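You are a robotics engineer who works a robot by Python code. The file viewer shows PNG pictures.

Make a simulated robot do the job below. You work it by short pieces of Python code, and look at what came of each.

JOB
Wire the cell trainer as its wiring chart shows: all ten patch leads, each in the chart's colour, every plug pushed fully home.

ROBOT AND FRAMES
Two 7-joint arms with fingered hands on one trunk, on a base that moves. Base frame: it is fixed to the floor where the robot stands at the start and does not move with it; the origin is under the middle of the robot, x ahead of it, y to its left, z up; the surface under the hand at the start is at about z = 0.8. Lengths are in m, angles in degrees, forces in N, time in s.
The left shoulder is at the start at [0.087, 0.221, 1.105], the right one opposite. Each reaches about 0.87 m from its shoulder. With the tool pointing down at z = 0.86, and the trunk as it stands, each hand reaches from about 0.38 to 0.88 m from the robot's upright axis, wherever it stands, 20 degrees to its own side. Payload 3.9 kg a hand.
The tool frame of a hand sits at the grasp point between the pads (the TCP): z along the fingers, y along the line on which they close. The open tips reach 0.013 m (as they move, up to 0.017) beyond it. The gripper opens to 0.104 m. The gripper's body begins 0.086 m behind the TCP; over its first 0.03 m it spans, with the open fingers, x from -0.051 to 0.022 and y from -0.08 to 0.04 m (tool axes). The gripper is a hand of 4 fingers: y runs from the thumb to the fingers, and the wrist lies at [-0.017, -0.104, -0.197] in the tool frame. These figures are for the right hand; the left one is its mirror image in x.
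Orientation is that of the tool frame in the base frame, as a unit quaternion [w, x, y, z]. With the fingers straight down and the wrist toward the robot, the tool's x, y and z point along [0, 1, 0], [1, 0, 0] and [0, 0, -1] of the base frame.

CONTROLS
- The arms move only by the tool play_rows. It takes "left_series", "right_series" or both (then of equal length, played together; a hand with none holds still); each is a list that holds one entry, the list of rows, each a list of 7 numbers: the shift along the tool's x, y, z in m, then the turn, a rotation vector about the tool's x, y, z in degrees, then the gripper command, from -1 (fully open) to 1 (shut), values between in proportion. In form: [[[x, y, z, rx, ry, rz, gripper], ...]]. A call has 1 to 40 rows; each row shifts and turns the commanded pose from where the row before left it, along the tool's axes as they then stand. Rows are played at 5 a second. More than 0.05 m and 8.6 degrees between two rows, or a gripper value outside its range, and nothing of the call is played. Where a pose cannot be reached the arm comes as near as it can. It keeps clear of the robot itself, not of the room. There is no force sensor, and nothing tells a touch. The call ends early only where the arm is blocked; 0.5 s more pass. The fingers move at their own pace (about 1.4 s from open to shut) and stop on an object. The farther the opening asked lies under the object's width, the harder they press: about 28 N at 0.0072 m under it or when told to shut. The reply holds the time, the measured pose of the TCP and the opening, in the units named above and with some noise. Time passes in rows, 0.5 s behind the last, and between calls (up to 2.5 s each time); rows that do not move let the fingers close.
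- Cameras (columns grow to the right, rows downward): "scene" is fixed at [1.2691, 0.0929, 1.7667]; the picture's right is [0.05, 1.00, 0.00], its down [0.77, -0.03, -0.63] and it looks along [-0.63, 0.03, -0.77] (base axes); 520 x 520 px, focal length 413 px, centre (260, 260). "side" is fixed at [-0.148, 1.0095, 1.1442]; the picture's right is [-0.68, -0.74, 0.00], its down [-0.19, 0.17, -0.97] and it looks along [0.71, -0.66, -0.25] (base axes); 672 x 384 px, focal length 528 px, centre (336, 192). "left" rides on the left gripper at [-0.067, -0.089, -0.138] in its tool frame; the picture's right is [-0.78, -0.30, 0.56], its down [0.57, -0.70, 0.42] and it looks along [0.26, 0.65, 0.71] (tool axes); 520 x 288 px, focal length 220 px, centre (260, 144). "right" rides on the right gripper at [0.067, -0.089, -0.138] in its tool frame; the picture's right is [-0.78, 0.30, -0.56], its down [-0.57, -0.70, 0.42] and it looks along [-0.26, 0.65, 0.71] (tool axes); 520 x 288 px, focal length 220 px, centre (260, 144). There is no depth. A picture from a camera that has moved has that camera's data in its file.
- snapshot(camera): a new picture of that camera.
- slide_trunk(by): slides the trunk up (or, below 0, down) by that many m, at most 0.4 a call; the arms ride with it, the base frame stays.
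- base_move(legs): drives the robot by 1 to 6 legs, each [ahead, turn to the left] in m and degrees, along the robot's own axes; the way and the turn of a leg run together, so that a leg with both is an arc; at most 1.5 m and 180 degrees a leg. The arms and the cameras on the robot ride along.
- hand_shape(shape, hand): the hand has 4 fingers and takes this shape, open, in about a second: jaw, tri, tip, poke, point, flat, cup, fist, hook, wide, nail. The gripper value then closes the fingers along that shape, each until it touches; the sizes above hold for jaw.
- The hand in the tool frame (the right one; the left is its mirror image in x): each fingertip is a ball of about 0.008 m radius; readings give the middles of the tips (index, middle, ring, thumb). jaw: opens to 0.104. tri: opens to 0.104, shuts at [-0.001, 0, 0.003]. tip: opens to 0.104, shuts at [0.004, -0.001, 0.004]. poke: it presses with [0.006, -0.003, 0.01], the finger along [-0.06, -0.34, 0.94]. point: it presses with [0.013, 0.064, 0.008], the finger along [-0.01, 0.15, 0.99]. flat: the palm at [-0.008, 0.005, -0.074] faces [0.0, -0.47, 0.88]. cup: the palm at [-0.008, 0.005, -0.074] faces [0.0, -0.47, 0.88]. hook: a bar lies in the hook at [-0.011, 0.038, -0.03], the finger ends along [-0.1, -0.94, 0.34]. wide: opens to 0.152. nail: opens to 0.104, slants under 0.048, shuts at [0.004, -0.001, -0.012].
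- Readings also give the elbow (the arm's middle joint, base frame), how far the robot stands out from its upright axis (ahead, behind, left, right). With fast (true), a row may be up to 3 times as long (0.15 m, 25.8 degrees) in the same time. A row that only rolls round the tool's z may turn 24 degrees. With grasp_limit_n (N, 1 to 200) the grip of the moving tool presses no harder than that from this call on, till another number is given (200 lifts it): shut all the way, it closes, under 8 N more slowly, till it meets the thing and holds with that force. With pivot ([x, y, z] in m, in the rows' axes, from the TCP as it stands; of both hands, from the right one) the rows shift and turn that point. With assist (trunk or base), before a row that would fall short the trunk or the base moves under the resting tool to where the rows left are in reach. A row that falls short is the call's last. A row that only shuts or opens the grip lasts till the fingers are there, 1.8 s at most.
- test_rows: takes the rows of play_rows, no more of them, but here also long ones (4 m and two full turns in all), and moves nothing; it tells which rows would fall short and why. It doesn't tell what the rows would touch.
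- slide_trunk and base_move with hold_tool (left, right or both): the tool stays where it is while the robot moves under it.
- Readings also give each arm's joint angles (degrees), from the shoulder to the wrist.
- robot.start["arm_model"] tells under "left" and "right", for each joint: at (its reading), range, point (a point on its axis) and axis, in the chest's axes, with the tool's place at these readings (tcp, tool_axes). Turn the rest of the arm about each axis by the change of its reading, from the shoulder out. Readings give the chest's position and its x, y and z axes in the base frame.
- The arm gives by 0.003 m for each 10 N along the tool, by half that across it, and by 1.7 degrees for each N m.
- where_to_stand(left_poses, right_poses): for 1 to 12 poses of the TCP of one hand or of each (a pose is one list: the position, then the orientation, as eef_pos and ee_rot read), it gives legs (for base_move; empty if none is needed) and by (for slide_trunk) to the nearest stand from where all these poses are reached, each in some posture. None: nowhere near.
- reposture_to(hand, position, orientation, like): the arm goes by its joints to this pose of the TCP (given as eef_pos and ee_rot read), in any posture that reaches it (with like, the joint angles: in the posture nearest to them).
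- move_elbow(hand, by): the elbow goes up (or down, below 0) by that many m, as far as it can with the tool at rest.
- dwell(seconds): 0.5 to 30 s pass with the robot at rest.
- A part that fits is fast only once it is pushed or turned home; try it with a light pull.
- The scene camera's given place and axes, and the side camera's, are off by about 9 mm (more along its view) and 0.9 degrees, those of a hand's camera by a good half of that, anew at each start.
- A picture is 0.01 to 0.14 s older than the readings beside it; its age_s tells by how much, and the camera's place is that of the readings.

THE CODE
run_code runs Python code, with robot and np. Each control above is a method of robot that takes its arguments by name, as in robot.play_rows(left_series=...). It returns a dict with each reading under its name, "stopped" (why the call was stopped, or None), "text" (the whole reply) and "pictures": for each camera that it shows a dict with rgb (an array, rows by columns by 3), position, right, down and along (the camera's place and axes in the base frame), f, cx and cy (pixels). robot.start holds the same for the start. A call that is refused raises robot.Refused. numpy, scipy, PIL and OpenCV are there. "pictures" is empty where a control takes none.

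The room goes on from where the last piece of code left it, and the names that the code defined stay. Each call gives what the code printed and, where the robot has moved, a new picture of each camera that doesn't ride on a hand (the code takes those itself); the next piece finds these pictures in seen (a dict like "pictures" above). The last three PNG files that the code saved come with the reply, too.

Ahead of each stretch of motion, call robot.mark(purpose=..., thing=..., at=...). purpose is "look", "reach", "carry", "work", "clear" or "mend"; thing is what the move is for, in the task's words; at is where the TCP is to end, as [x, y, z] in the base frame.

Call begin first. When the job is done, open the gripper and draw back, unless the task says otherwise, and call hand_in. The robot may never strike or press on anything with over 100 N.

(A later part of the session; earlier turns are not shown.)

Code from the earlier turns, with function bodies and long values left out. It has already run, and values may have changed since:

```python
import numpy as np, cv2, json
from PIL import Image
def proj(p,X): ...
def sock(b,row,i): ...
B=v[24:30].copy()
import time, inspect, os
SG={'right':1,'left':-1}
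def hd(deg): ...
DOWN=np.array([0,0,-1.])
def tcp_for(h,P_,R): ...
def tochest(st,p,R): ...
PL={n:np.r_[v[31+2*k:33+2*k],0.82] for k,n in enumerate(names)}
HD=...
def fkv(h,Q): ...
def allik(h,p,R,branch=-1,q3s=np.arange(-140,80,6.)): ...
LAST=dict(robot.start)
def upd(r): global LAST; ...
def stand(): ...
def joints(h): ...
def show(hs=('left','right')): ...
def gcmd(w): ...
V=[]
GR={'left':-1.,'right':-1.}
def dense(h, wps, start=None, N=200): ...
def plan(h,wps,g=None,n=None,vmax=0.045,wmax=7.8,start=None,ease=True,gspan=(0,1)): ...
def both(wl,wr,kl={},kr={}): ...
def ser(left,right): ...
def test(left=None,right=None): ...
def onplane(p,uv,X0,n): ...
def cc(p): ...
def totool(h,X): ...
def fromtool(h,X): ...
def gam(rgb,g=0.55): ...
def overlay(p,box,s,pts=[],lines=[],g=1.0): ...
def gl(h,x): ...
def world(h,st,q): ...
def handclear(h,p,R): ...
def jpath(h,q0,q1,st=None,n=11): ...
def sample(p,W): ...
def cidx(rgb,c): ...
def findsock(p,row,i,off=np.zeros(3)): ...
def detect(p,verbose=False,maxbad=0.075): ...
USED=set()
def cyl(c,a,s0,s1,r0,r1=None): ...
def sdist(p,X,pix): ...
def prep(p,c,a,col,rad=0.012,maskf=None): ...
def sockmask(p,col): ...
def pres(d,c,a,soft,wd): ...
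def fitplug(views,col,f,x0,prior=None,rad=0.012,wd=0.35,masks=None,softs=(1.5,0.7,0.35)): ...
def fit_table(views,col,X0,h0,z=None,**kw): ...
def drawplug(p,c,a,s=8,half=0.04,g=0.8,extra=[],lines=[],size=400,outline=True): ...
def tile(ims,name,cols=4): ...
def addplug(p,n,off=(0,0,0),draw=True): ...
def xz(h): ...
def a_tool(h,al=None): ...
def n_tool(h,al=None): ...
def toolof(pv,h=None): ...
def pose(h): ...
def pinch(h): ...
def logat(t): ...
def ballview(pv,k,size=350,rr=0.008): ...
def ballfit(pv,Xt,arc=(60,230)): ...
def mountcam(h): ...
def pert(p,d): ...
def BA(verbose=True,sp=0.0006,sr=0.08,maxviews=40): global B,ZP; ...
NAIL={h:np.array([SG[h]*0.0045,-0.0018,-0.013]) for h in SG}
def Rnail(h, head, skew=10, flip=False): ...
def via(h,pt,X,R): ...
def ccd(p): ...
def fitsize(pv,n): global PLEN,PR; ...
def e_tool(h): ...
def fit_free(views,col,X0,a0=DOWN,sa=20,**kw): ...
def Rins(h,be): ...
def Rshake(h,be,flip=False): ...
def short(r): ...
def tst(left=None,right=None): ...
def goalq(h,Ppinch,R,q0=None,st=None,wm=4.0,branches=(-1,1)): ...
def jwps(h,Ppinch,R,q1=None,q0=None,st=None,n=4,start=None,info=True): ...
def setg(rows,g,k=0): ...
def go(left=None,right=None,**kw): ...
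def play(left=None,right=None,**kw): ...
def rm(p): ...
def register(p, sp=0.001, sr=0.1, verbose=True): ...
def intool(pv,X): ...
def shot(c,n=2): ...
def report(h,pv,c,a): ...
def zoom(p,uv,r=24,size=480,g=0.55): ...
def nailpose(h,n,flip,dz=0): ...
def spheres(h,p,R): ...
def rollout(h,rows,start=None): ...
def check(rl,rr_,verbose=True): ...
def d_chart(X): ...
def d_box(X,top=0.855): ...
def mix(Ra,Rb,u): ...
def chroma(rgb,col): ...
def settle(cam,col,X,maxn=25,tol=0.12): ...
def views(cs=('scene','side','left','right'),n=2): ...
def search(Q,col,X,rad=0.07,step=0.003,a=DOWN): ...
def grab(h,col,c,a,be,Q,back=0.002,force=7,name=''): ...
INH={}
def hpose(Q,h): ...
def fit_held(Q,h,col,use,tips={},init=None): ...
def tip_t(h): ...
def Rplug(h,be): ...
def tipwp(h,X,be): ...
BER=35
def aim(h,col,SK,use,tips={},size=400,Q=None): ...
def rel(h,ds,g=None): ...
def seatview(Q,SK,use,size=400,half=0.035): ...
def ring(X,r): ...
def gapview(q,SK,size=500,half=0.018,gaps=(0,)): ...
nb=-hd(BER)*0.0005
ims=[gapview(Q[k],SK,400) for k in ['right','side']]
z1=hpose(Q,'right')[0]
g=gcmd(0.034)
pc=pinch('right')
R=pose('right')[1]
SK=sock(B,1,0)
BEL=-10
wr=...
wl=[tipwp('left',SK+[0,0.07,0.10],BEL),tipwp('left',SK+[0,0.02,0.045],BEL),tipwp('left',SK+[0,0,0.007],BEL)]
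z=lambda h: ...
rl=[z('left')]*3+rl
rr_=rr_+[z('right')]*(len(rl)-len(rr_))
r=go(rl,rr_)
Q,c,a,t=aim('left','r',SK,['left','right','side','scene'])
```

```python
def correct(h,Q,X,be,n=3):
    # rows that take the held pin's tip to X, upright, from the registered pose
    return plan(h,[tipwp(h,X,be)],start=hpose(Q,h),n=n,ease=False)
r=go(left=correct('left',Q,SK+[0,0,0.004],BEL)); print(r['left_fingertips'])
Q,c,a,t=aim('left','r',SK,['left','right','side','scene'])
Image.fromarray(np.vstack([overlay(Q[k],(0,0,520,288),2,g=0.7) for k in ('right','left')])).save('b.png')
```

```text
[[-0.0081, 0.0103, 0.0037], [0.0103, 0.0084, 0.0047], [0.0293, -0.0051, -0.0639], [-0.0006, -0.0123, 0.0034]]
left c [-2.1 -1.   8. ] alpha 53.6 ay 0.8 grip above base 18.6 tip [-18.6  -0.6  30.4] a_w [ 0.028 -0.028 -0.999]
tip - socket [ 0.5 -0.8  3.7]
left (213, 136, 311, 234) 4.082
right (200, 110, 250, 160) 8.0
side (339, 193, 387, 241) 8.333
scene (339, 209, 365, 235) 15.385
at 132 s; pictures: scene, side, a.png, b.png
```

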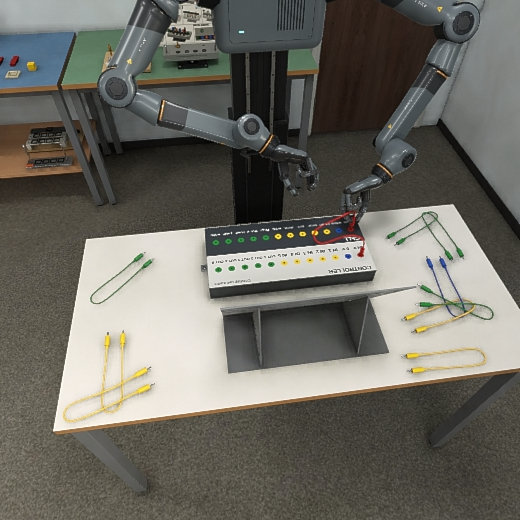

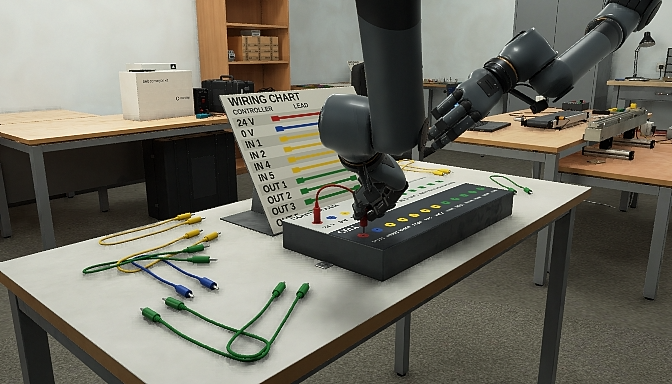

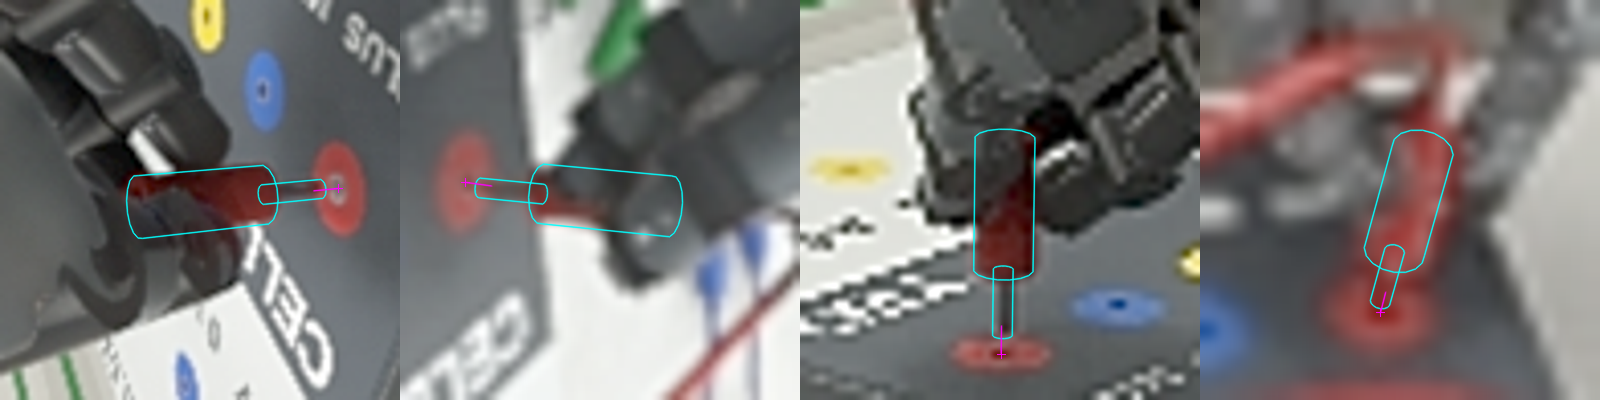

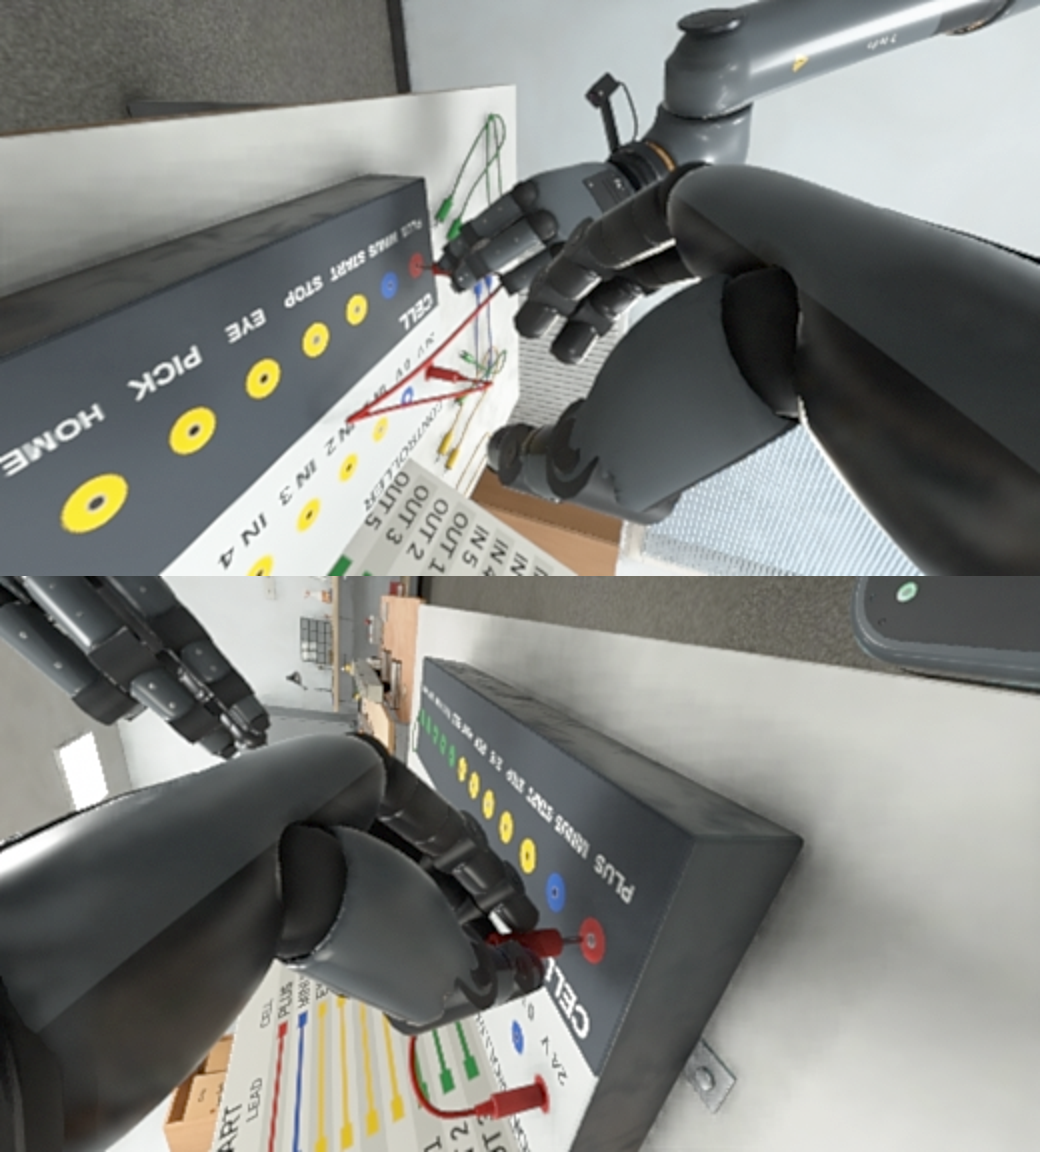

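```python
def push(h,SK,t,use,force=20,over=0.005,name=''):
    d=SK-t; robot.mark(purpose='work',thing=name,at=(pose(h)[0]+d+[0,0,-0.014]).tolist())
    r=play(**{h:rel(h,[[d[0],d[1],-0.001],[0,0,(d[2]+0.001)/2],[0,0,(d[2]+0.001)/2],[0,0,-0.0025],[0,0,-0.0025]])}); print(r[h+'_fingertips'])
    Q=views(use,n=1); ims=[gapview(Q[k],SK,300,half=0.025) for k in use]; z1=hpose(Q,h)[0]
    dz=0.009+over
    r=play(**{h:rel(h,[[0,0,0]]*2+[[0,0,-dz/6]]*6)},grasp_limit_n=force); print(r[h+'_fingertips'])
    Q=views(use); print('moved',((hpose(Q,h)[0]-z1)*1000).round(1),'of',dz)
    tile(ims+[gapview(Q[k],SK,300,half=0.025) for k in use],'a.png',2*len(use) if len(use)<3 else len(use)); return Q
Q=push('left',SK,t,['left','side'],name='red patch lead, plug into PLUS')
```

```text
[[-0.0078, 0.0083, 0.0036], [0.0103, 0.0084, 0.0047], [0.0293, -0.0051, -0.0639], [-0.0006, -0.0123, 0.0034]]
[[-0.0072, 0.0075, 0.0034], [0.0103, 0.0084, 0.0047], [0.0293, -0.0051, -0.0639], [0.0011, -0.0108, 0.0024]]
moved [ 1.8 -0.9 -9.4] of 0.013999999999999999
at 136 s; pictures: scene, side, a.png
```

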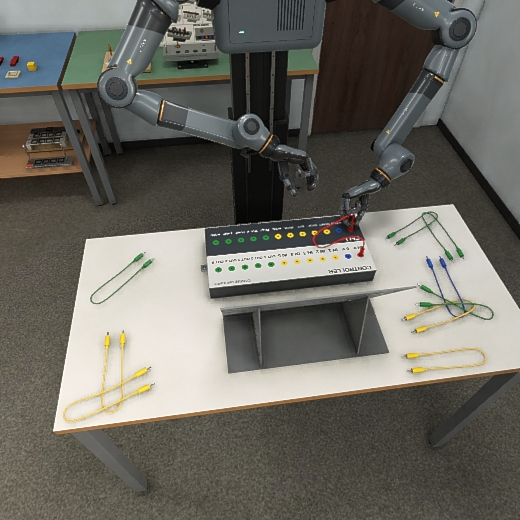

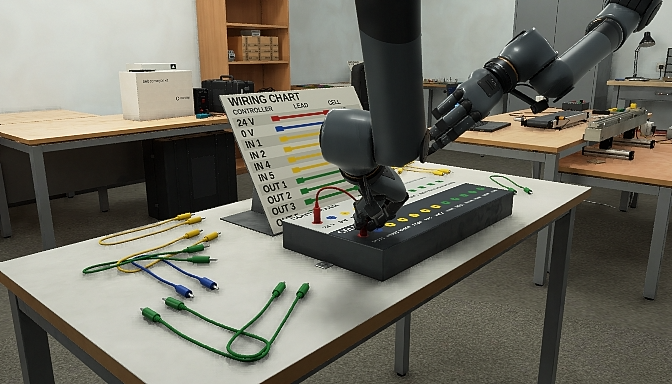

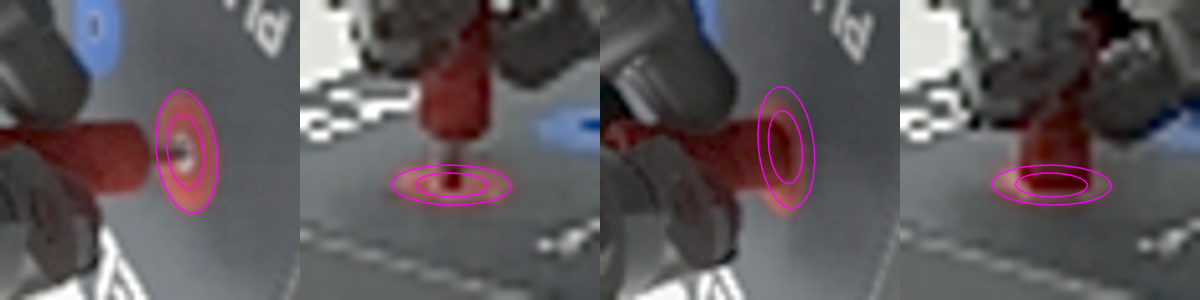

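```python
z1=hpose(Q,'left')[0]
r=play(left=rel('left',[[0,0,-0.0015]]*2+[[0,0,0]])); print(r['left_fingertips'])
Q=views(('left','side'),n=3); print('moved',((hpose(Q,'left')[0]-z1)*1000).round(1),[(s[0],s[1]) for s in Q['left']['src']['socks']],Q['left']['src']['d'])
raw=lambda q,SK,size=400:drawplug(q,SK+[0,0,0.006],DOWN,half=0.018,g=0.55,size=size,outline=False)
tile([gapview(Q['left'],SK,400),raw(Q['left'],SK),gapview(Q['side'],SK,400),gapview(Q['side'],sock(B,0,0),400)],'a.png')
```

```text
[[-0.0072, 0.0075, 0.0034], [0.0103, 0.0084, 0.0047], [0.0293, -0.0051, -0.0639], [0.0011, -0.0108, 0.0024]]
moved [-0.3  0.1 -0.2] [(0, 1)] [0. 0. 0. 0. 0. 0.]
at 136 s; pictures: scene, side, a.png
```

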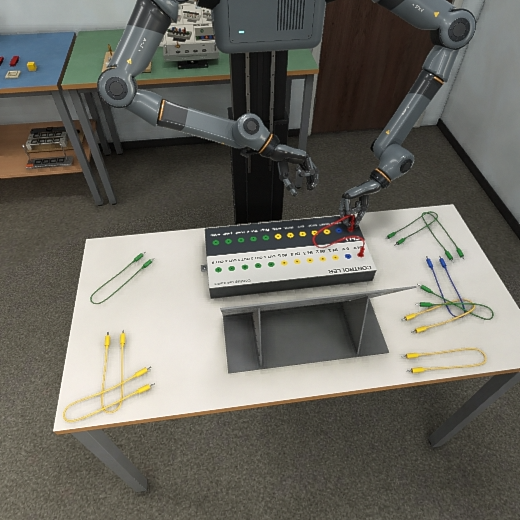

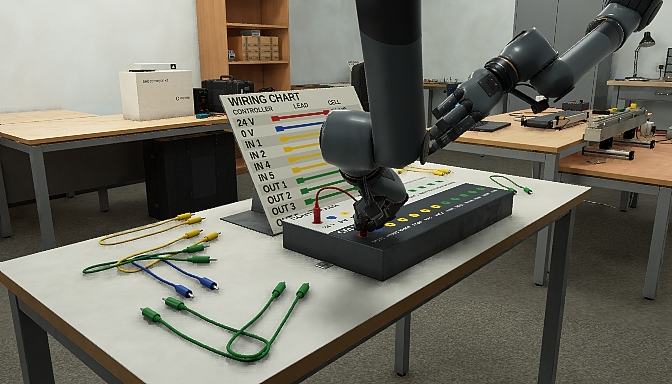

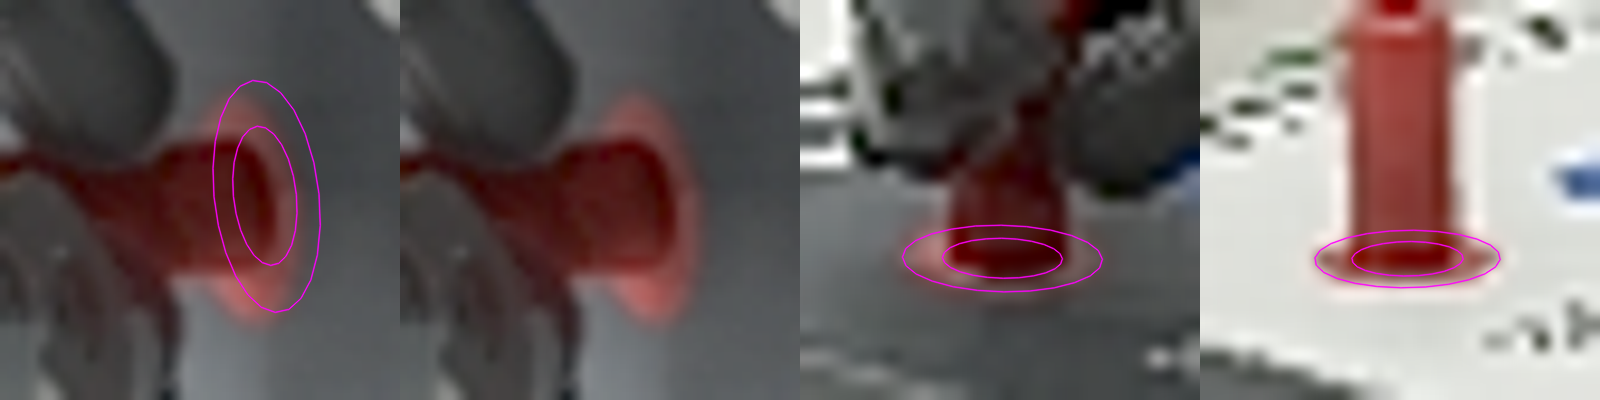

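```python
USED.add((1,0))
def release(h,comp,w=0.024,name=''):
    robot.mark(purpose='work',thing=name+': light pull to check',at=(pose(h)[0]+[0,0,0.001]).tolist())
    z1=pose(h)[0]; r=play(**{h:rel(h,[[0,0,comp/2],[0,0,comp/2],[0,0,0.001]])+[[0,0,0,0,0,0,gcmd(w)]]}); print('rose',((pose(h)[0]-z1)*1000).round(1),r[h+'_width'])
release('left',0.0076,name='red patch lead, plug in PLUS')
Q=views(('left','side','scene'))
tile([gapview(Q['left'],SK,400),raw(Q['left'],SK),gapview(Q['side'],SK,400)],'a.png')
for n in ['b1','b2']:
    c,h_=fit_table([Q['scene'],Q['side']],'b',PL[n],HD[n]); print(n,c,h_,PL[n]); HD[n]=h_
st=stand()
for tz in (1.30,1.335):
  for f in (False,True):
    p_,R_=nailpose('left','b1',f)
    for br in (-1,1):
        qs,m=allik('left',*tochest(st[:3]+(tz,),p_,R_),br)
        if len(qs): print(tz,f,br,qs[np.argmax(m)].round(),m.max().round())
print(joints('left'))
```

```text
rose [0.9 0.3 1.7] 0.0245
b1 [0.5155 0.6513 0.807 ] -175.83966140469974 [0.5158 0.6514 0.807 ]
b2 [0.5157 0.692  0.807 ] -175.73465034128978 [0.5157 0.6921 0.807 ]
1.3 False -1 [  35.   45.  -26.   37.   95.  -79. -106.] 35.0
1.3 False 1 [  49.   48. -128.   19.   16.   72.   43.] 17.0
1.3 True -1 [ 34.  55. -68.  79.  39. -84. 141.] 31.0
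1.3 True 1 [  59.   57.  -98.   61. -115.   69.  -49.] 46.0
1.335 True -1 [ 30.  48. -62.  70.  32. -82. 137.] 33.0
1.335 True 1 [  56.   51.  -98.   53. -115.   66.  -50.] 49.0
[ 26.2  69.  -93.7  98.6  34.7  17.3 -47.9]
at 138 s; pictures: scene, side, a.png
```

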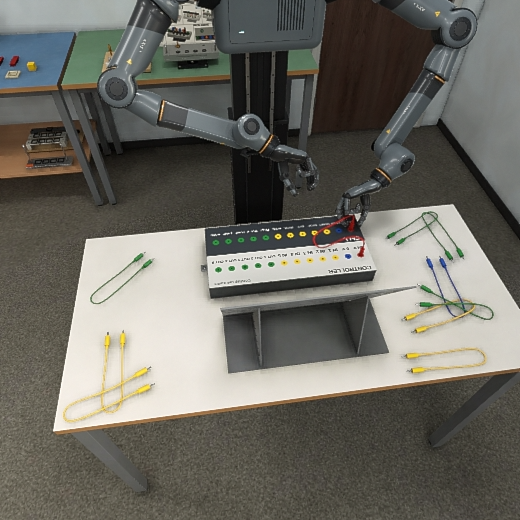

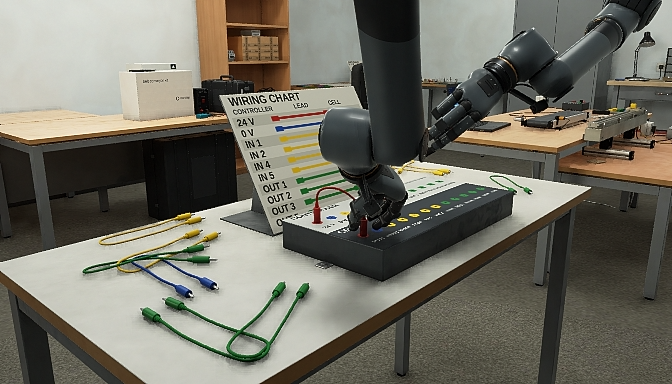

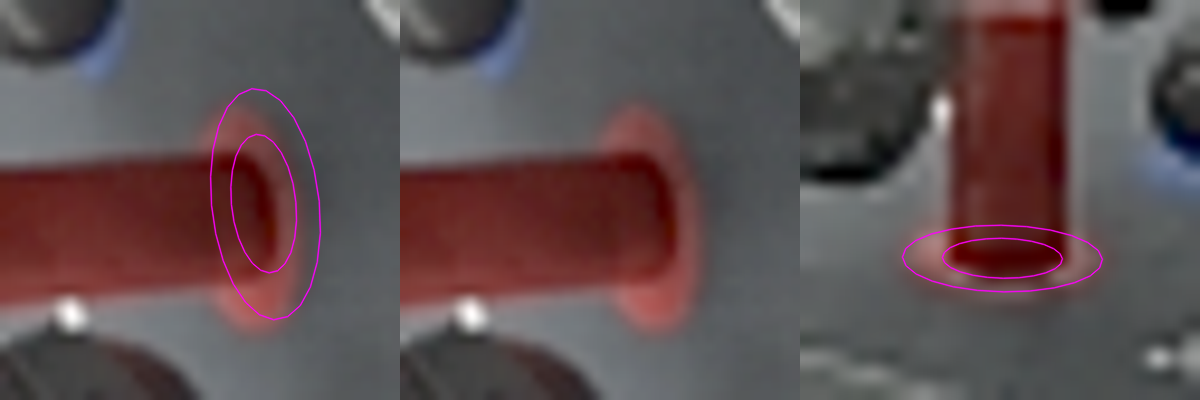

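```python
def detect(p,verbose=False,maxbad=0.075,skip=()):
    q=cc(p); out=[]
    for row in (0,1):
        for i in range(12):
            if ((row,i) in USED and p['t']>100) or (row,i) in skip: continue
            d=findsock(q,row,i)
            if d is None: continue
            X=sock(B,row,i); v_=X-q['position']; dist=np.linalg.norm(v_); minor=0.02*abs(v_[2])/dist*q['f']/dist   # ring's short axis in px
            ok=d[2]<min(0.03+0.42/minor,0.16) and 8.7<d[1]<11.6 and np.linalg.norm(proj(q,X)-d[0])<max(1.0,0.004*q['f']/dist)
            if verbose: print(row,i,d[0].round(1),round(d[1],1),round(d[2],3),round(minor,1),(proj(q,X)-d[0]).round(1),ok)
            if ok: out.append((row,i,d[0]))
    p['socks']=out; return out
detect(Q['left']['src'],verbose=True)
def nailwp(h,X,head,flip): return via(h,NAIL[h],X,Rnail(h,head,flip=flip))
def pad(rl,rr_):
    z=lambda rows:[0,0,0,0,0,0,rows[-1][6]]
    n=max(len(rl),len(rr_)); return rl+[z(rl) for _ in range(n-len(rl))],rr_+[z(rr_) for _ in range(n-len(rr_))]
DZ=0.11
pc=pinch('left'); R=pose('left')[1]; nn=R@n_tool('left'); nn[2]=0; nn/=np.linalg.norm(nn)
w1=(pc-nn*0.04+[0,0,0.035],R); goal=nailwp('left',PL['b1']+[0,0,0.05+DZ],HD['b1'],True)
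q1=goalq('left',*w1)[1]
wl=[w1]+jwps('left',*goal,q0=q1,start=(tcp_for('left',*w1),R))
wr=[(np.array([0.42,0.18,1.13]),Rins('right',25))]
rl,rr_=pad(plan('left',wl),plan('right',wr,vmax=0.03)); check(rl,rr_); print(tst(rl,rr_))
print(np.array([p_ for p_,_ in rollout('left',rl)]).round(2).tolist())
```

```text
0 1 [246.1 235.9] 8.3 0.117 4.8 [ 0.8 -4. ] False
1 1 [263.6 159. ] 9.0 0.174 8.4 [ 0.4 -1.5] False
1 3 [241.4 121.5] 7.8 0.121 5.0 [0.4 2.8] False
1 4 [233.1 109. ] 8.2 0.175 4.0 [0.9 3.6] False
1 5 [226.4 103.5] 10.7 0.169 3.3 [ 1.2 -0.4] False
1 6 [221.3  96.2] 11.1 0.171 2.7 [ 1.  -1.1] False
1 7 [216.9  89.1] 11.3 0.193 2.2 [ 0.9 -0.7] False
1 8 [213.1  83.5] 11.5 0.229 1.9 [ 0.9 -0.9] False
1 9 [210.   78.8] 11.9 0.255 1.6 [ 0.6 -1.2] False
1 10 [207.1  74.4] 11.7 0.275 1.4 [ 0.5 -1.2] False
1 11 [204.8  70.1] 11.0 0.28 1.2 [ 0.3 -0.8] False
left goal q [  60.   59.  -96.   64. -116.   71.  -49.] via [[0.44, 0.37, 0.97], [0.43, 0.37, 0.96], [0.43, 0.47, 0.91]] clear [0.07 0.05 0.06]
rows 26 hand-hand min 0.068 env min 0.020 tcp dist 0.210..0.516 end 0.516
ok
[[0.39, 0.42, 0.89], [0.37, 0.42, 0.92], [0.38, 0.42, 0.93], [0.39, 0.41, 0.94], [0.41, 0.4, 0.95], [0.42, 0.39, 0.96], [0.43, 0.38, 0.97], [0.44, 0.38, 0.97], [0.43, 0.38, 0.97], [0.43, 0.37, 0.96], [0.43, 0.37, 0.96], [0.43, 0.37, 0.96], [0.43, 0.37, 0.96], [0.43, 0.37, 0.96], [0.43, 0.38, 0.95], [0.43, 0.4, 0.94], [0.43, 0.42, 0.93], [0.43, 0.44, 0.92], [0.43, 0.47, 0.92], [0.44, 0.49, 0.92], [0.44, 0.52, 0.92], [0.46, 0.55, 0.93], [0.47, 0.58, 0.93], [0.49, 0.61, 0.94], [0.5, 0.64, 0.95], [0.51, 0.65, 0.95]]
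at 138 s; pictures: scene, side
```

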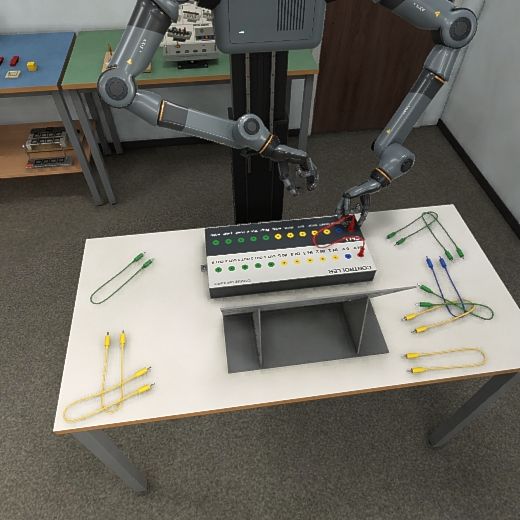

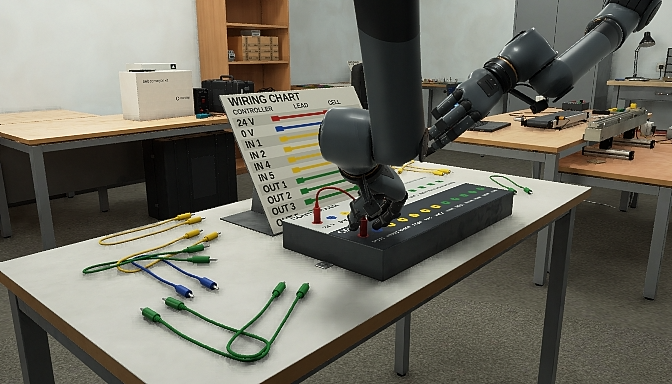

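```python
def prune(keepmin=4):
    global V
    seen_={}; out=[]
    for p in V:
        if p['t']<40:
            if p.get('socks') or p.get('pts'): out.append(p)
            continue
        if p['cam'] in SG and len(p.get('socks') or [])>=keepmin:
            key=(p['cam'],tuple(np.round(p['position']/0.03).astype(int))); seen_[key]=p
    V=out+list(seen_.values())
prune(); print([(p['cam'],p['t'],len(p['socks'])) for p in V if p['t']>40]); t0=time.time(); BA(sp=0.0008); print(time.time()-t0)
def swps(h,Ppinch,R,start_wp=None,q0=None,n=4,bulge=np.zeros(3),q1=None):
    # orientations from the joint blend, positions on a straight line (plus a bulge)
    st_=None if start_wp is None else (tcp_for(h,*start_wp),start_wp[1]); P0_=pinch(h) if start_wp is None else start_wp[0]
    if q0 is None and start_wp is not None: q0=goalq(h,*start_wp)[1]
    W=jwps(h,Ppinch,R,q0=q0,start=st_,n=n,info=False,q1=q1); print(h,'goal q',jwps.q.round())
    return [(P0_+(np.asarray(Ppinch)-P0_)*u+np.asarray(bulge)*4*u*(1-u),w[1]) for u,w in zip(np.linspace(0,1,n+1)[1:],W)]
wl=[w1]+swps('left',*goal,start_wp=w1,bulge=[-0.02,0.03,0.02])
rl,rr_=pad(plan('left',wl),plan('right',wr,vmax=0.03)); check(rl,rr_)
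robot.mark(purpose='reach',thing='blue patch lead, first plug',at=nailpose('left','b1',True)[0].tolist())
r=go(rl,rr_)
r=upd(robot.hand_shape(shape='nail',hand='left')); GR['left']=-1.
r=upd(robot.slide_trunk(by=-DZ)); show()
pl_=shot('left'); q=cc(pl_); c,h_=fit_table([q],'b',PL['b1'],HD['b1']); print(c,h_,PL['b1'])
Image.fromarray(overlay(q,(0,0,520,288),2.5,g=0.7,pts=[PL[n] for n in ('b1','b2','gB1','gB2','gC1','gC2','gA1','gA2')])).save('a.png')
```

```text
[('left', 55.6, 17), ('right', 61.8, 11), ('left', 74.3, 10), ('left', 110.1, 8), ('right', 94.7, 16), ('right', 110.1, 14), ('left', 127.3, 6), ('right', 113.1, 4), ('right', 127.3, 4), ('left', 125.6, 5), ('left', 131.1, 6), ('right', 132.0, 10), ('left', 133.3, 6)]
scene [ -6.4   2.9 -23.6] [ 0.32  0.45 -0.17] sd [2.  2.4 1.2]
side [  8.7   1.2 -23. ] [0.05 0.27 0.14] sd [1.2 0.9 1.3]
left [2.1 3.1 0.9] [-0.3   0.07 -0.18] sd [0.4 0.4 0.6]
right [-3.1 -0.8 10.2] [-0.22 -0.33  0.43] sd [0.3 0.3 0.4]
B [0.4803 0.2136 0.855  0.0923 0.0381 0.1054] sd [0.0003 0.0003 0.0003 0.0007] ZP 0.807 0.0004
left 8.2 0 0.19 [-0.4  0.  -0.2] [-0.    0.04  0.03]
right 8.2 0 0.22 [-0.2 -0.1 -0.1] [-0.01  0.01 -0.01]
right 14.5 13 0.18 [ 0.1 -0.  -0.1] [-0.   -0.03 -0.01]
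left 0 13 0.08 [0.1 0.1 0.1] [ 0.01 -0.01 -0.  ]
right 0 3 0.12 [0.1 0.1 0.3] [ 0.01 -0.01 -0.01]
right 16.2 19 0.18 [-0.   0.1  0. ] [0. 0. 0.]
right 17.9 4 0.14 [ 0.3  0.  -0. ] [-0.   -0.01 -0.04]
right 22.2 8 0.14 [-0.  -0.1 -0. ] [-0.01 -0.    0.01]
right 23.5 3 0.14 [0.  0.3 0.4] [ 0.09  0.03 -0.04]
right 34.9 6 0.16 [ 0.2 -0.5 -0.5] [-0.07 -0.05 -0.03]
right 36.5 3 0.32 [-2.1 -0.2 -0.2] [-0.04 -0.01  0.11]
left 55.6 17 0.18 [-0.4 -0.1  0. ] [-0.01  0.03 -0.08]
right 61.8 11 0.09 [-0.6  0.1  0.4] [0.01 0.06 0.05]
left 74.3 10 0.12 [-0.3 -0.7  0.2] [-0.03  0.03 -0.03]
left 110.1 8 0.06 [ 0.1 -0.1  0.2] [-0.01 -0.01  0.02]
right 94.7 16 0.14 [-1.1  0.   0.1] [0.01 0.02 0.04]
right 110.1 14 0.16 [-0.4  0.4  0.1] [0.04 0.08 0.06]
left 127.3 6 0.05 [-1.3  0.2 -0.9] [ 0.07  0.07 -0.07]
right 113.1 4 0.37 [-1.1  1.   0.4] [-0.02  0.04  0.07]
right 127.3 4 0.96 [-2.5 -0.  -0.6] [-0.06 -0.   -0.  ]
left 125.6 5 0.08 [-1.5  0.2 -0.8] [ 0.05  0.07 -0.07]
left 131.1 6 0.31 [-0.3 -0.2 -2.3] [ 0.01  0.08 -0.05]
right 132.0 10 0.2 [-1.7 -0.1 -0.1] [-0.01  0.03  0.02]
left 133.3 6 0.31 [-1.  -0.2 -1. ] [ 0.04  0.06 -0.05]
9.081554651260376
left goal q [  60.   59.  -96.   64. -116.   71.  -49.]
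rows 26 hand-hand min 0.066 env min 0.020 tcp dist 0.209..0.516 end 0.516
t 147.0 stand [0.0354 0.1593 5.5202 1.3362]
left pinch [0.5089 0.6526 0.8419] a [ 0.719  0.181 -0.671] n [-0.65  -0.166 -0.742] w 0.0966 q [  75.   54. -124.   63.  -98.   60.  -45.]
right pinch [0.42   0.1783 1.0214] a [ 0.001 -0.    -1.   ] n [0.905 0.426 0.001] w 0.033 q [ 37.  74. -87. 139. -11. -19.   0.]
[0.5163 0.6475 0.807 ] -176.83313750130904 [0.5159 0.6514 0.807 ]
at 149 s; pictures: scene, side, a.png
```

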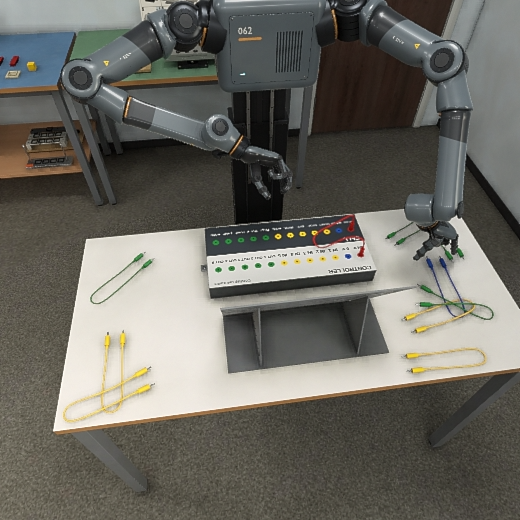

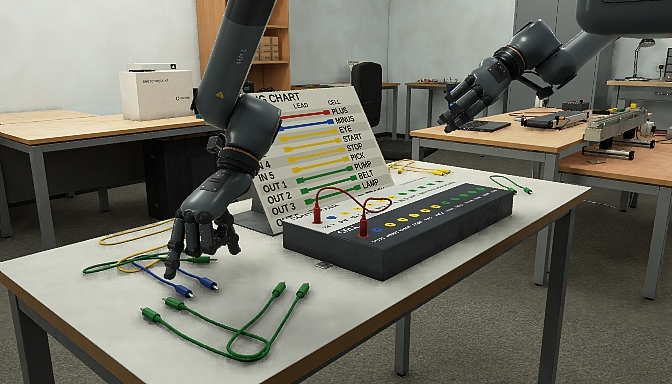

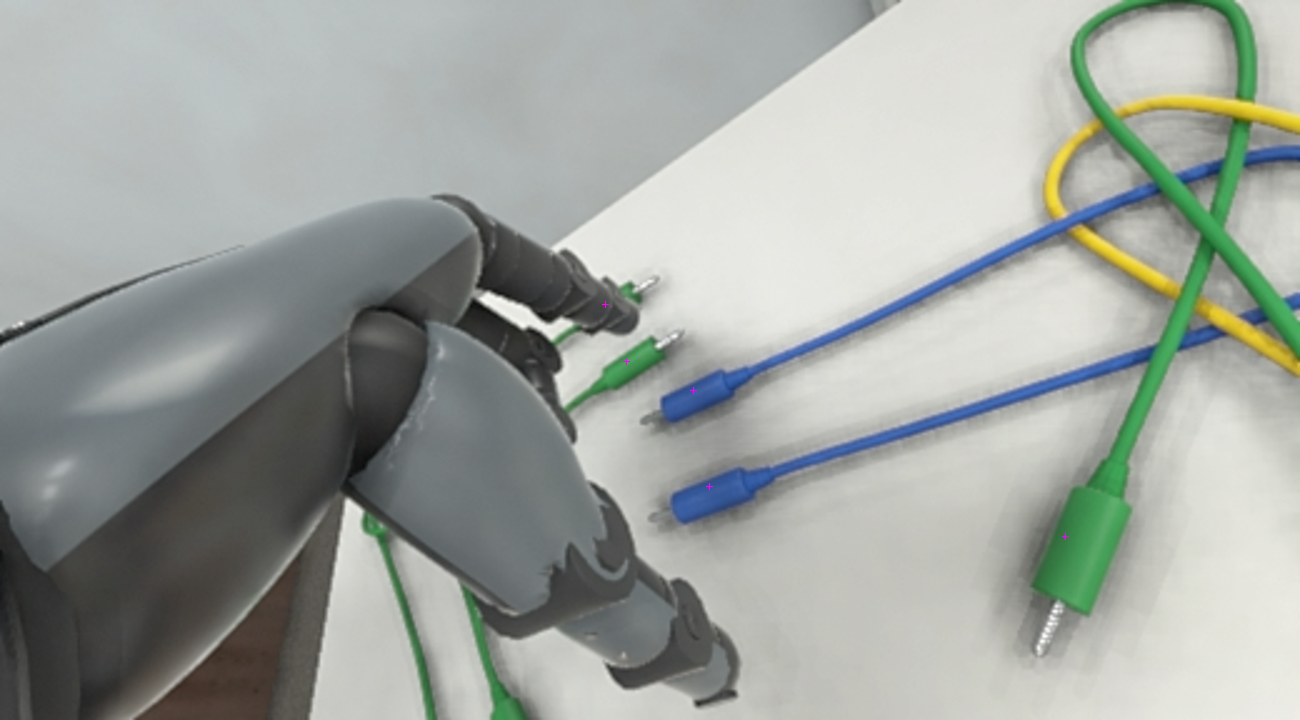

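```python
ZN=0.8072
def descend(h,col,c,head,flip,name,along=0.0,n=8):
    G=c+hd(head)*along; G[2]=ZN; R=Rnail(h,head,flip=flip)
    robot.mark(purpose='reach',thing=name,at=(G-R@NAIL[h]).tolist())
    rows=plan(h,[via(h,NAIL[h],G+[0,0,0.025],R),via(h,NAIL[h],G,R)],n=n); setg(rows,gcmd(0.0235))
    r=go(**{h:rows}); p=shot(h); q=cc(p); ft=fromtool(h,r[h+'_fingertips'])
    c2,h2=fit_table([q],col,G,head,z=(ft[0,2]+ft[3,2])/2,wd=0.15); e=pose(h)[1].T@(c2+hd(h2)*along-fromtool(h,NAIL[h]))
    print('w',r[h+'_width'],np.array(r[h+'_fingertips'])[[0,3]].tolist(),'tip z',ft[[0,3],2],'err tool',(e*1000).round(1),'head',round(h2-head,1))
    return drawplug(q,c2,hd(h2),half=0.04,size=450,g=0.55,extra=ft),e
def nailshut(h,name,lift=None):
    robot.mark(purpose='carry',thing=name,at=(pose(h)[0]+[0,0,0.04]).tolist())
    r=play(**{h:[[0,0,0,0,0,0,1.0]]*4+rel(h,lift or [[0,0,0.008]]*4,1.0)},grasp_limit_n=5); print('w',r[h+'_width'],np.array(r[h+'_fingertips'])[[0,3]].tolist())
    return drawplug(cc(shot(h)),fromtool(h,NAIL[h]),DOWN,half=0.04,size=450,g=0.55,outline=False)
im,e=descend('left','b',c,h_,True,'blue patch lead, first plug')
ims=[im]
if abs(e[1])<0.003 and abs(e[0])<0.004: ims.append(nailshut('left','blue patch lead',lift=[[0,0,0.008]]*3))
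tile(ims,'a.png')
```

```text
w 0.0206 [[-0.0092, 0.0145, -0.0125], [-0.0011, -0.0172, -0.015]] tip z [0.8074 0.8097] err tool [-1.5 -1.  -0.8] head 0.0
w 0.0002 [[-0.0075, 0.0057, -0.0113], [-0.001, -0.0078, -0.0125]]
at 154 s; pictures: scene, side, a.png
```

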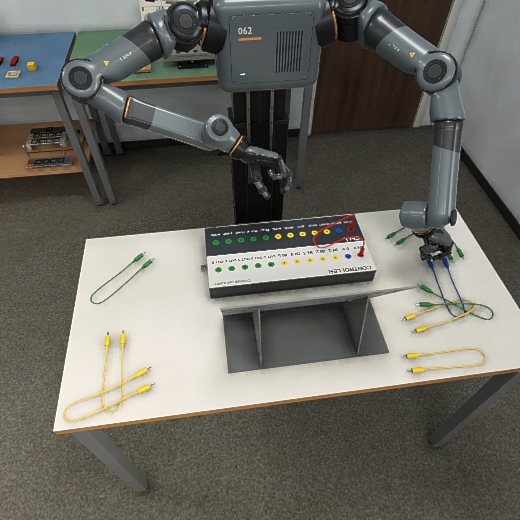

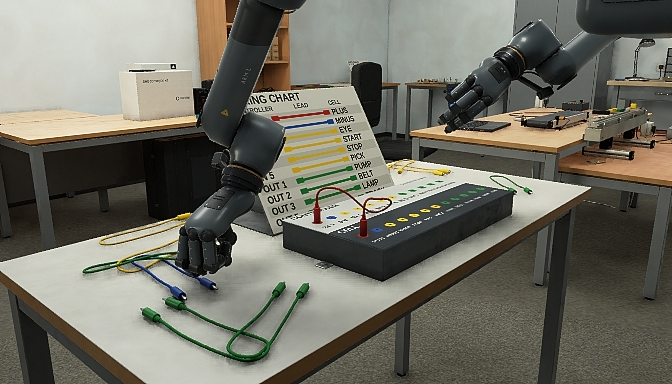

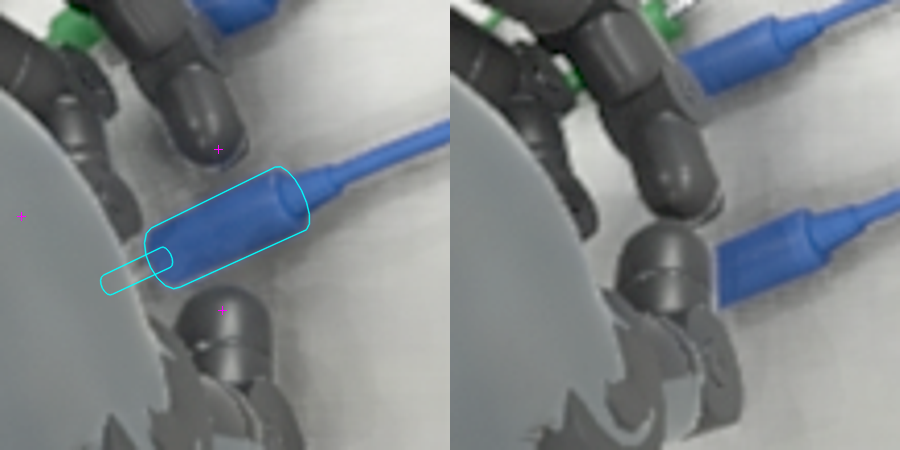

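```python
vs=[p for p in V if p['cam']=='left' and p['t']>=147]; print([p['t'] for p in vs])
ims=[]
for p in vs:
    for n in ['b1','b2','gB1','gB2','gC1']:
        if n=='b1' and p is vs[2]: continue
        q=cc(p); uv=proj(q,PL[n])
        if not(10<uv[0]<510 and 10<uv[1]<275): continue
        if (n=='gB2') or (p is not vs[0] and n in('gB1',)) or (p is vs[1] and n=='b2'): continue
        print(p['t'],n,addplug(p,n,off=(0,-0.003,0)),PL[n])
BA(sp=0.001,verbose=False)
for p in vs: print(p['t'],p['d'][:3]*1000)
Image.fromarray(np.vstack([overlay(ccd(p),(130,0,520,288),2,g=0.7,pts=[PL[n] for n in ('b1','b2','gB1','gB2','gC1','gC2','gA1','gA2')]) for p in vs[1:]])).save('a.png')
```

```text
[147.0, 151.9, 154.1]
147.0 b1 (array([0.5163, 0.6475, 0.807 ]), np.float64(-176.8331375011743)) [0.5159 0.6514 0.807 ]
147.0 b2 (array([0.5169, 0.6883, 0.807 ]), np.float64(-176.6695227155837)) [0.5157 0.6921 0.807 ]
147.0 gB1 (array([0.4877, 0.7171, 0.807 ]), np.float64(11.081028031344648)) [0.4845 0.7205 0.807 ]
147.0 gC1 (array([0.6118, 0.6071, 0.807 ]), np.float64(-132.26030078294446)) [0.6098 0.6105 0.807 ]
151.9 b1 (array([0.5163, 0.6487, 0.807 ]), np.float64(-176.7709978514263)) [0.5159 0.6514 0.807 ]
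151.9 gC1 (array([0.6114, 0.6073, 0.807 ]), np.float64(-132.3239584058426)) [0.6098 0.6105 0.807 ]
154.1 b2 (array([0.517 , 0.6992, 0.807 ]), np.float64(-182.37884791606172)) [0.5157 0.6921 0.807 ]
154.1 gC1 (array([0.6113, 0.6082, 0.807 ]), np.float64(-132.29067089798977)) [0.6098 0.6105 0.807 ]
scene [ -6.4   2.9 -23.4] [ 0.32  0.45 -0.15] sd [2.  2.4 1.2]
side [  8.7   1.2 -22.9] [0.05 0.27 0.16] sd [1.1 0.9 1.2]
left [2.1 2.9 1. ] [-0.29  0.06 -0.18] sd [0.4 0.4 0.5]
right [-3.1 -0.8 10.2] [-0.21 -0.33  0.46] sd [0.3 0.3 0.5]
B [0.4804 0.2136 0.8551 0.092  0.0381 0.1054] sd [0.0003 0.0003 0.0003 0.0007] ZP 0.807 0.0004
147.0 [-0.4263  2.0244  1.0783]
151.9 [-0.4008  1.1427  0.1341]
154.1 [-0.2199  0.9262 -0.6132]
at 154 s; pictures: a.png
```

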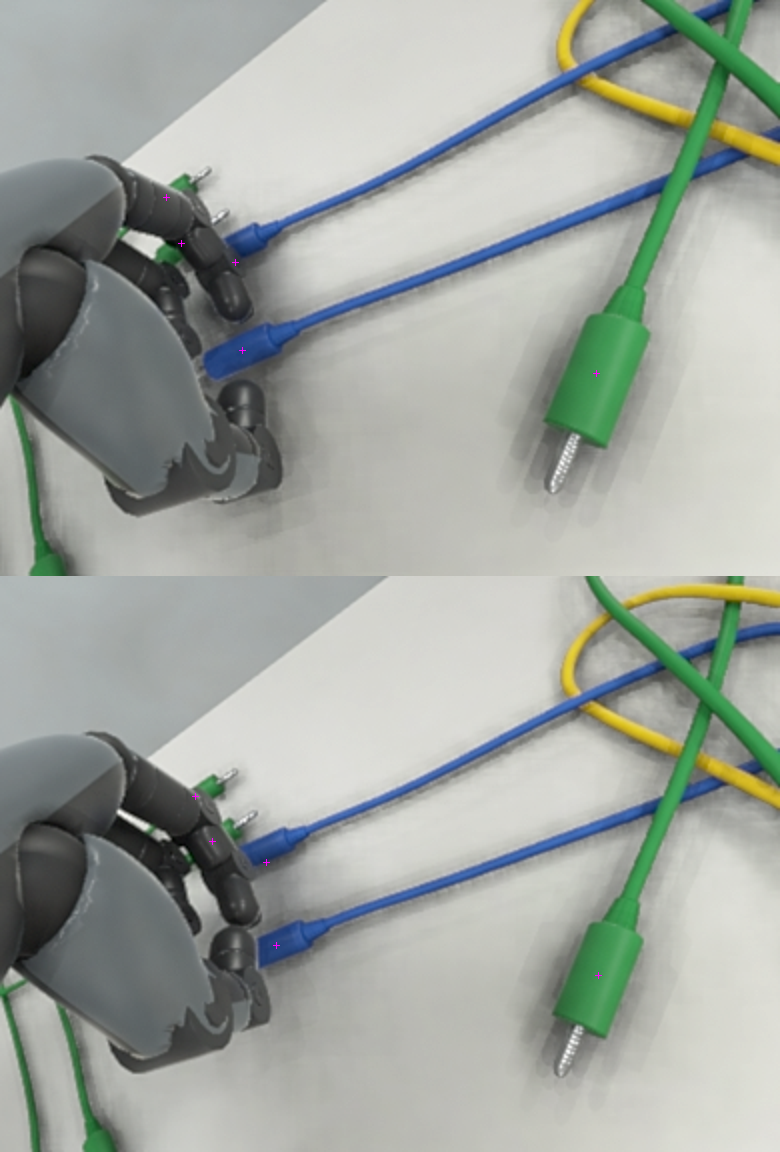

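```python
del vs[2]['pts']['b2']
ZN=0.8042
c1=np.array([0.5163,0.6495,0.807])
robot.mark(purpose='mend',thing='blue patch lead, first plug',at=c1.tolist())
im,e=descend('left','b',c1,-176.8,True,'blue patch lead, first plug',n=5)
tile([im],'a.png')
```

```text
w 0.0242 [[-0.0093, 0.0179, -0.0123], [-0.0001, -0.0206, -0.0142]] tip z [0.8073 0.8092] err tool [-0.1 -0.1 -0.3] head -0.3
at 156 s; pictures: scene, side, a.png
```

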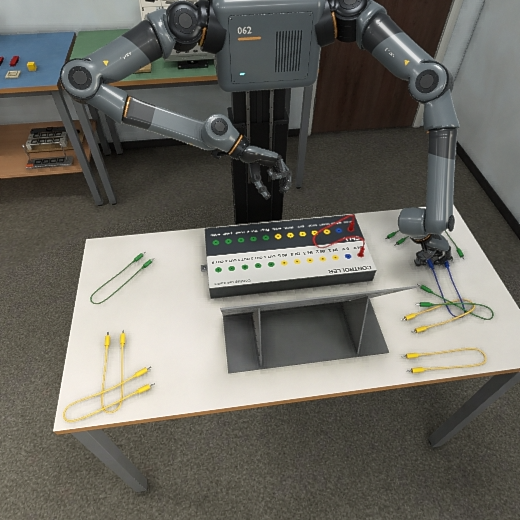

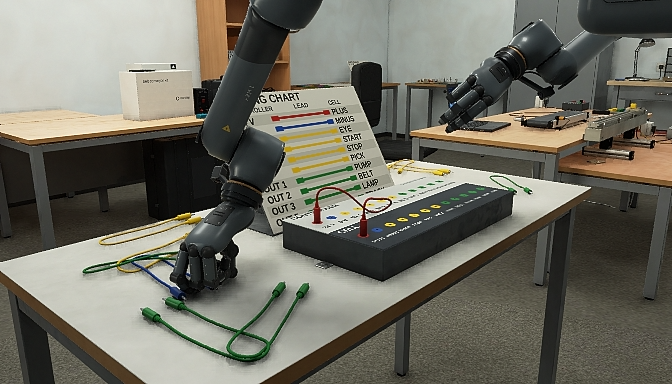

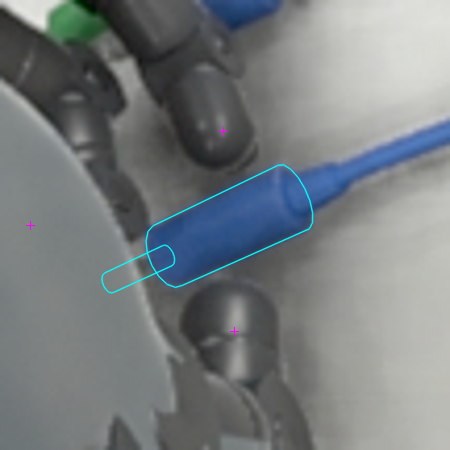

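```python
robot.mark(purpose='carry',thing='blue patch lead',at=(pose('left')[0]+[0,0,0.04]).tolist())
r=play(left=rel('left',[[0,0,0.0032]],1.0)+[[0,0,0,0,0,0,1.0]]*3,grasp_limit_n=5); ft=fromtool('left',r['left_fingertips']); print(r['clock'],r['left_width'],r['left_fingertips'],ft[[0,3],2],np.linalg.norm(ft[0]-ft[3]))
tile([drawplug(cc(shot('left')),fromtool('left',NAIL['left']),DOWN,half=0.04,size=450,g=0.55,outline=False,extra=ft)],'a.png')
```

```text
156.8 0.0107 [[-0.0077, 0.0096, -0.0134], [0.0112, -0.0043, -0.0493], [0.0301, -0.007, -0.0558], [-0.001, -0.0142, -0.014]] [0.8081 0.8088] 0.024732367456432473
at 157 s; pictures: scene, side, a.png
```

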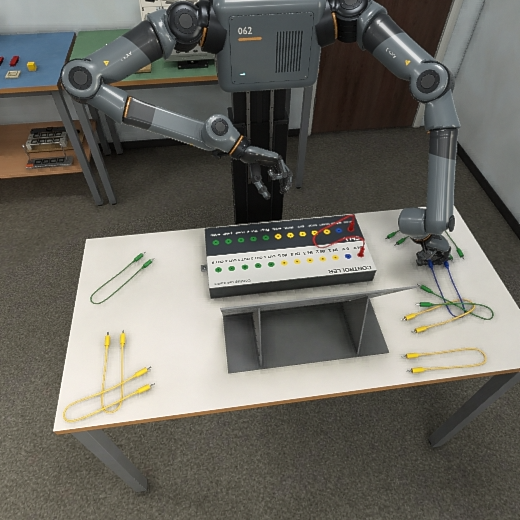

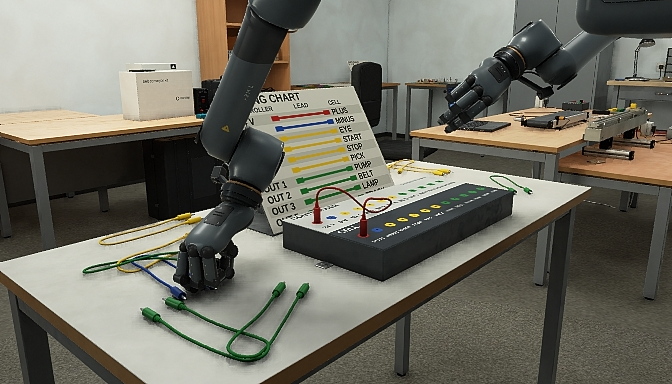

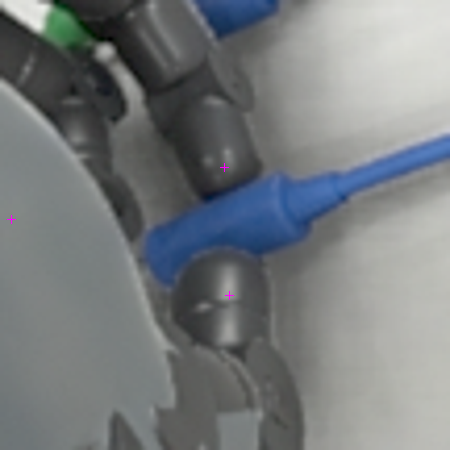

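```python
def held(h):
    f=np.array(LAST[h+'_fingertips']); d=np.linalg.norm(f[0]-f[3]); print(h,'w',LAST[h+'_width'],'tips apart %.4f'%d); return d>0.021
r=play(left=rel('left',[[0,0,0.004],[0,0,0.006],[0,0,0.008],[0,0,0.008]]))
ims=[drawplug(cc(shot('left')),fromtool('left',NAIL['left']),DOWN,half=0.04,size=450,g=0.55,outline=False)]
if held('left'):
    R=pose('left')[1]
    rows=plan('left',[via('left',NAIL['left'],[0.44,0.645,0.855],R),via('left',NAIL['left'],[0.385,0.64,0.90],R),via('left',NAIL['left'],[0.375,0.635,0.97],R)],vmax=0.02)
    r=go(left=rows); held('left'); show(['left'])
    ims.append(drawplug(cc(shot('left')),fromtool('left',NAIL['left']),DOWN,half=0.04,size=450,g=0.55,outline=False))
tile(ims,'a.png')
```

```text
left w 0.0076 tips apart 0.0240
left w 0.0075 tips apart 0.0240
t 161.2 stand [0.0356 0.16   5.5202 1.3338]
left pinch [0.3666 0.635  0.955 ] a [ 0.723  0.169 -0.67 ] n [-0.651 -0.155 -0.743] w 0.0075 q [  86.   91. -122.  112. -118.   75.  -35.]
at 162 s; pictures: scene, side, a.png
```

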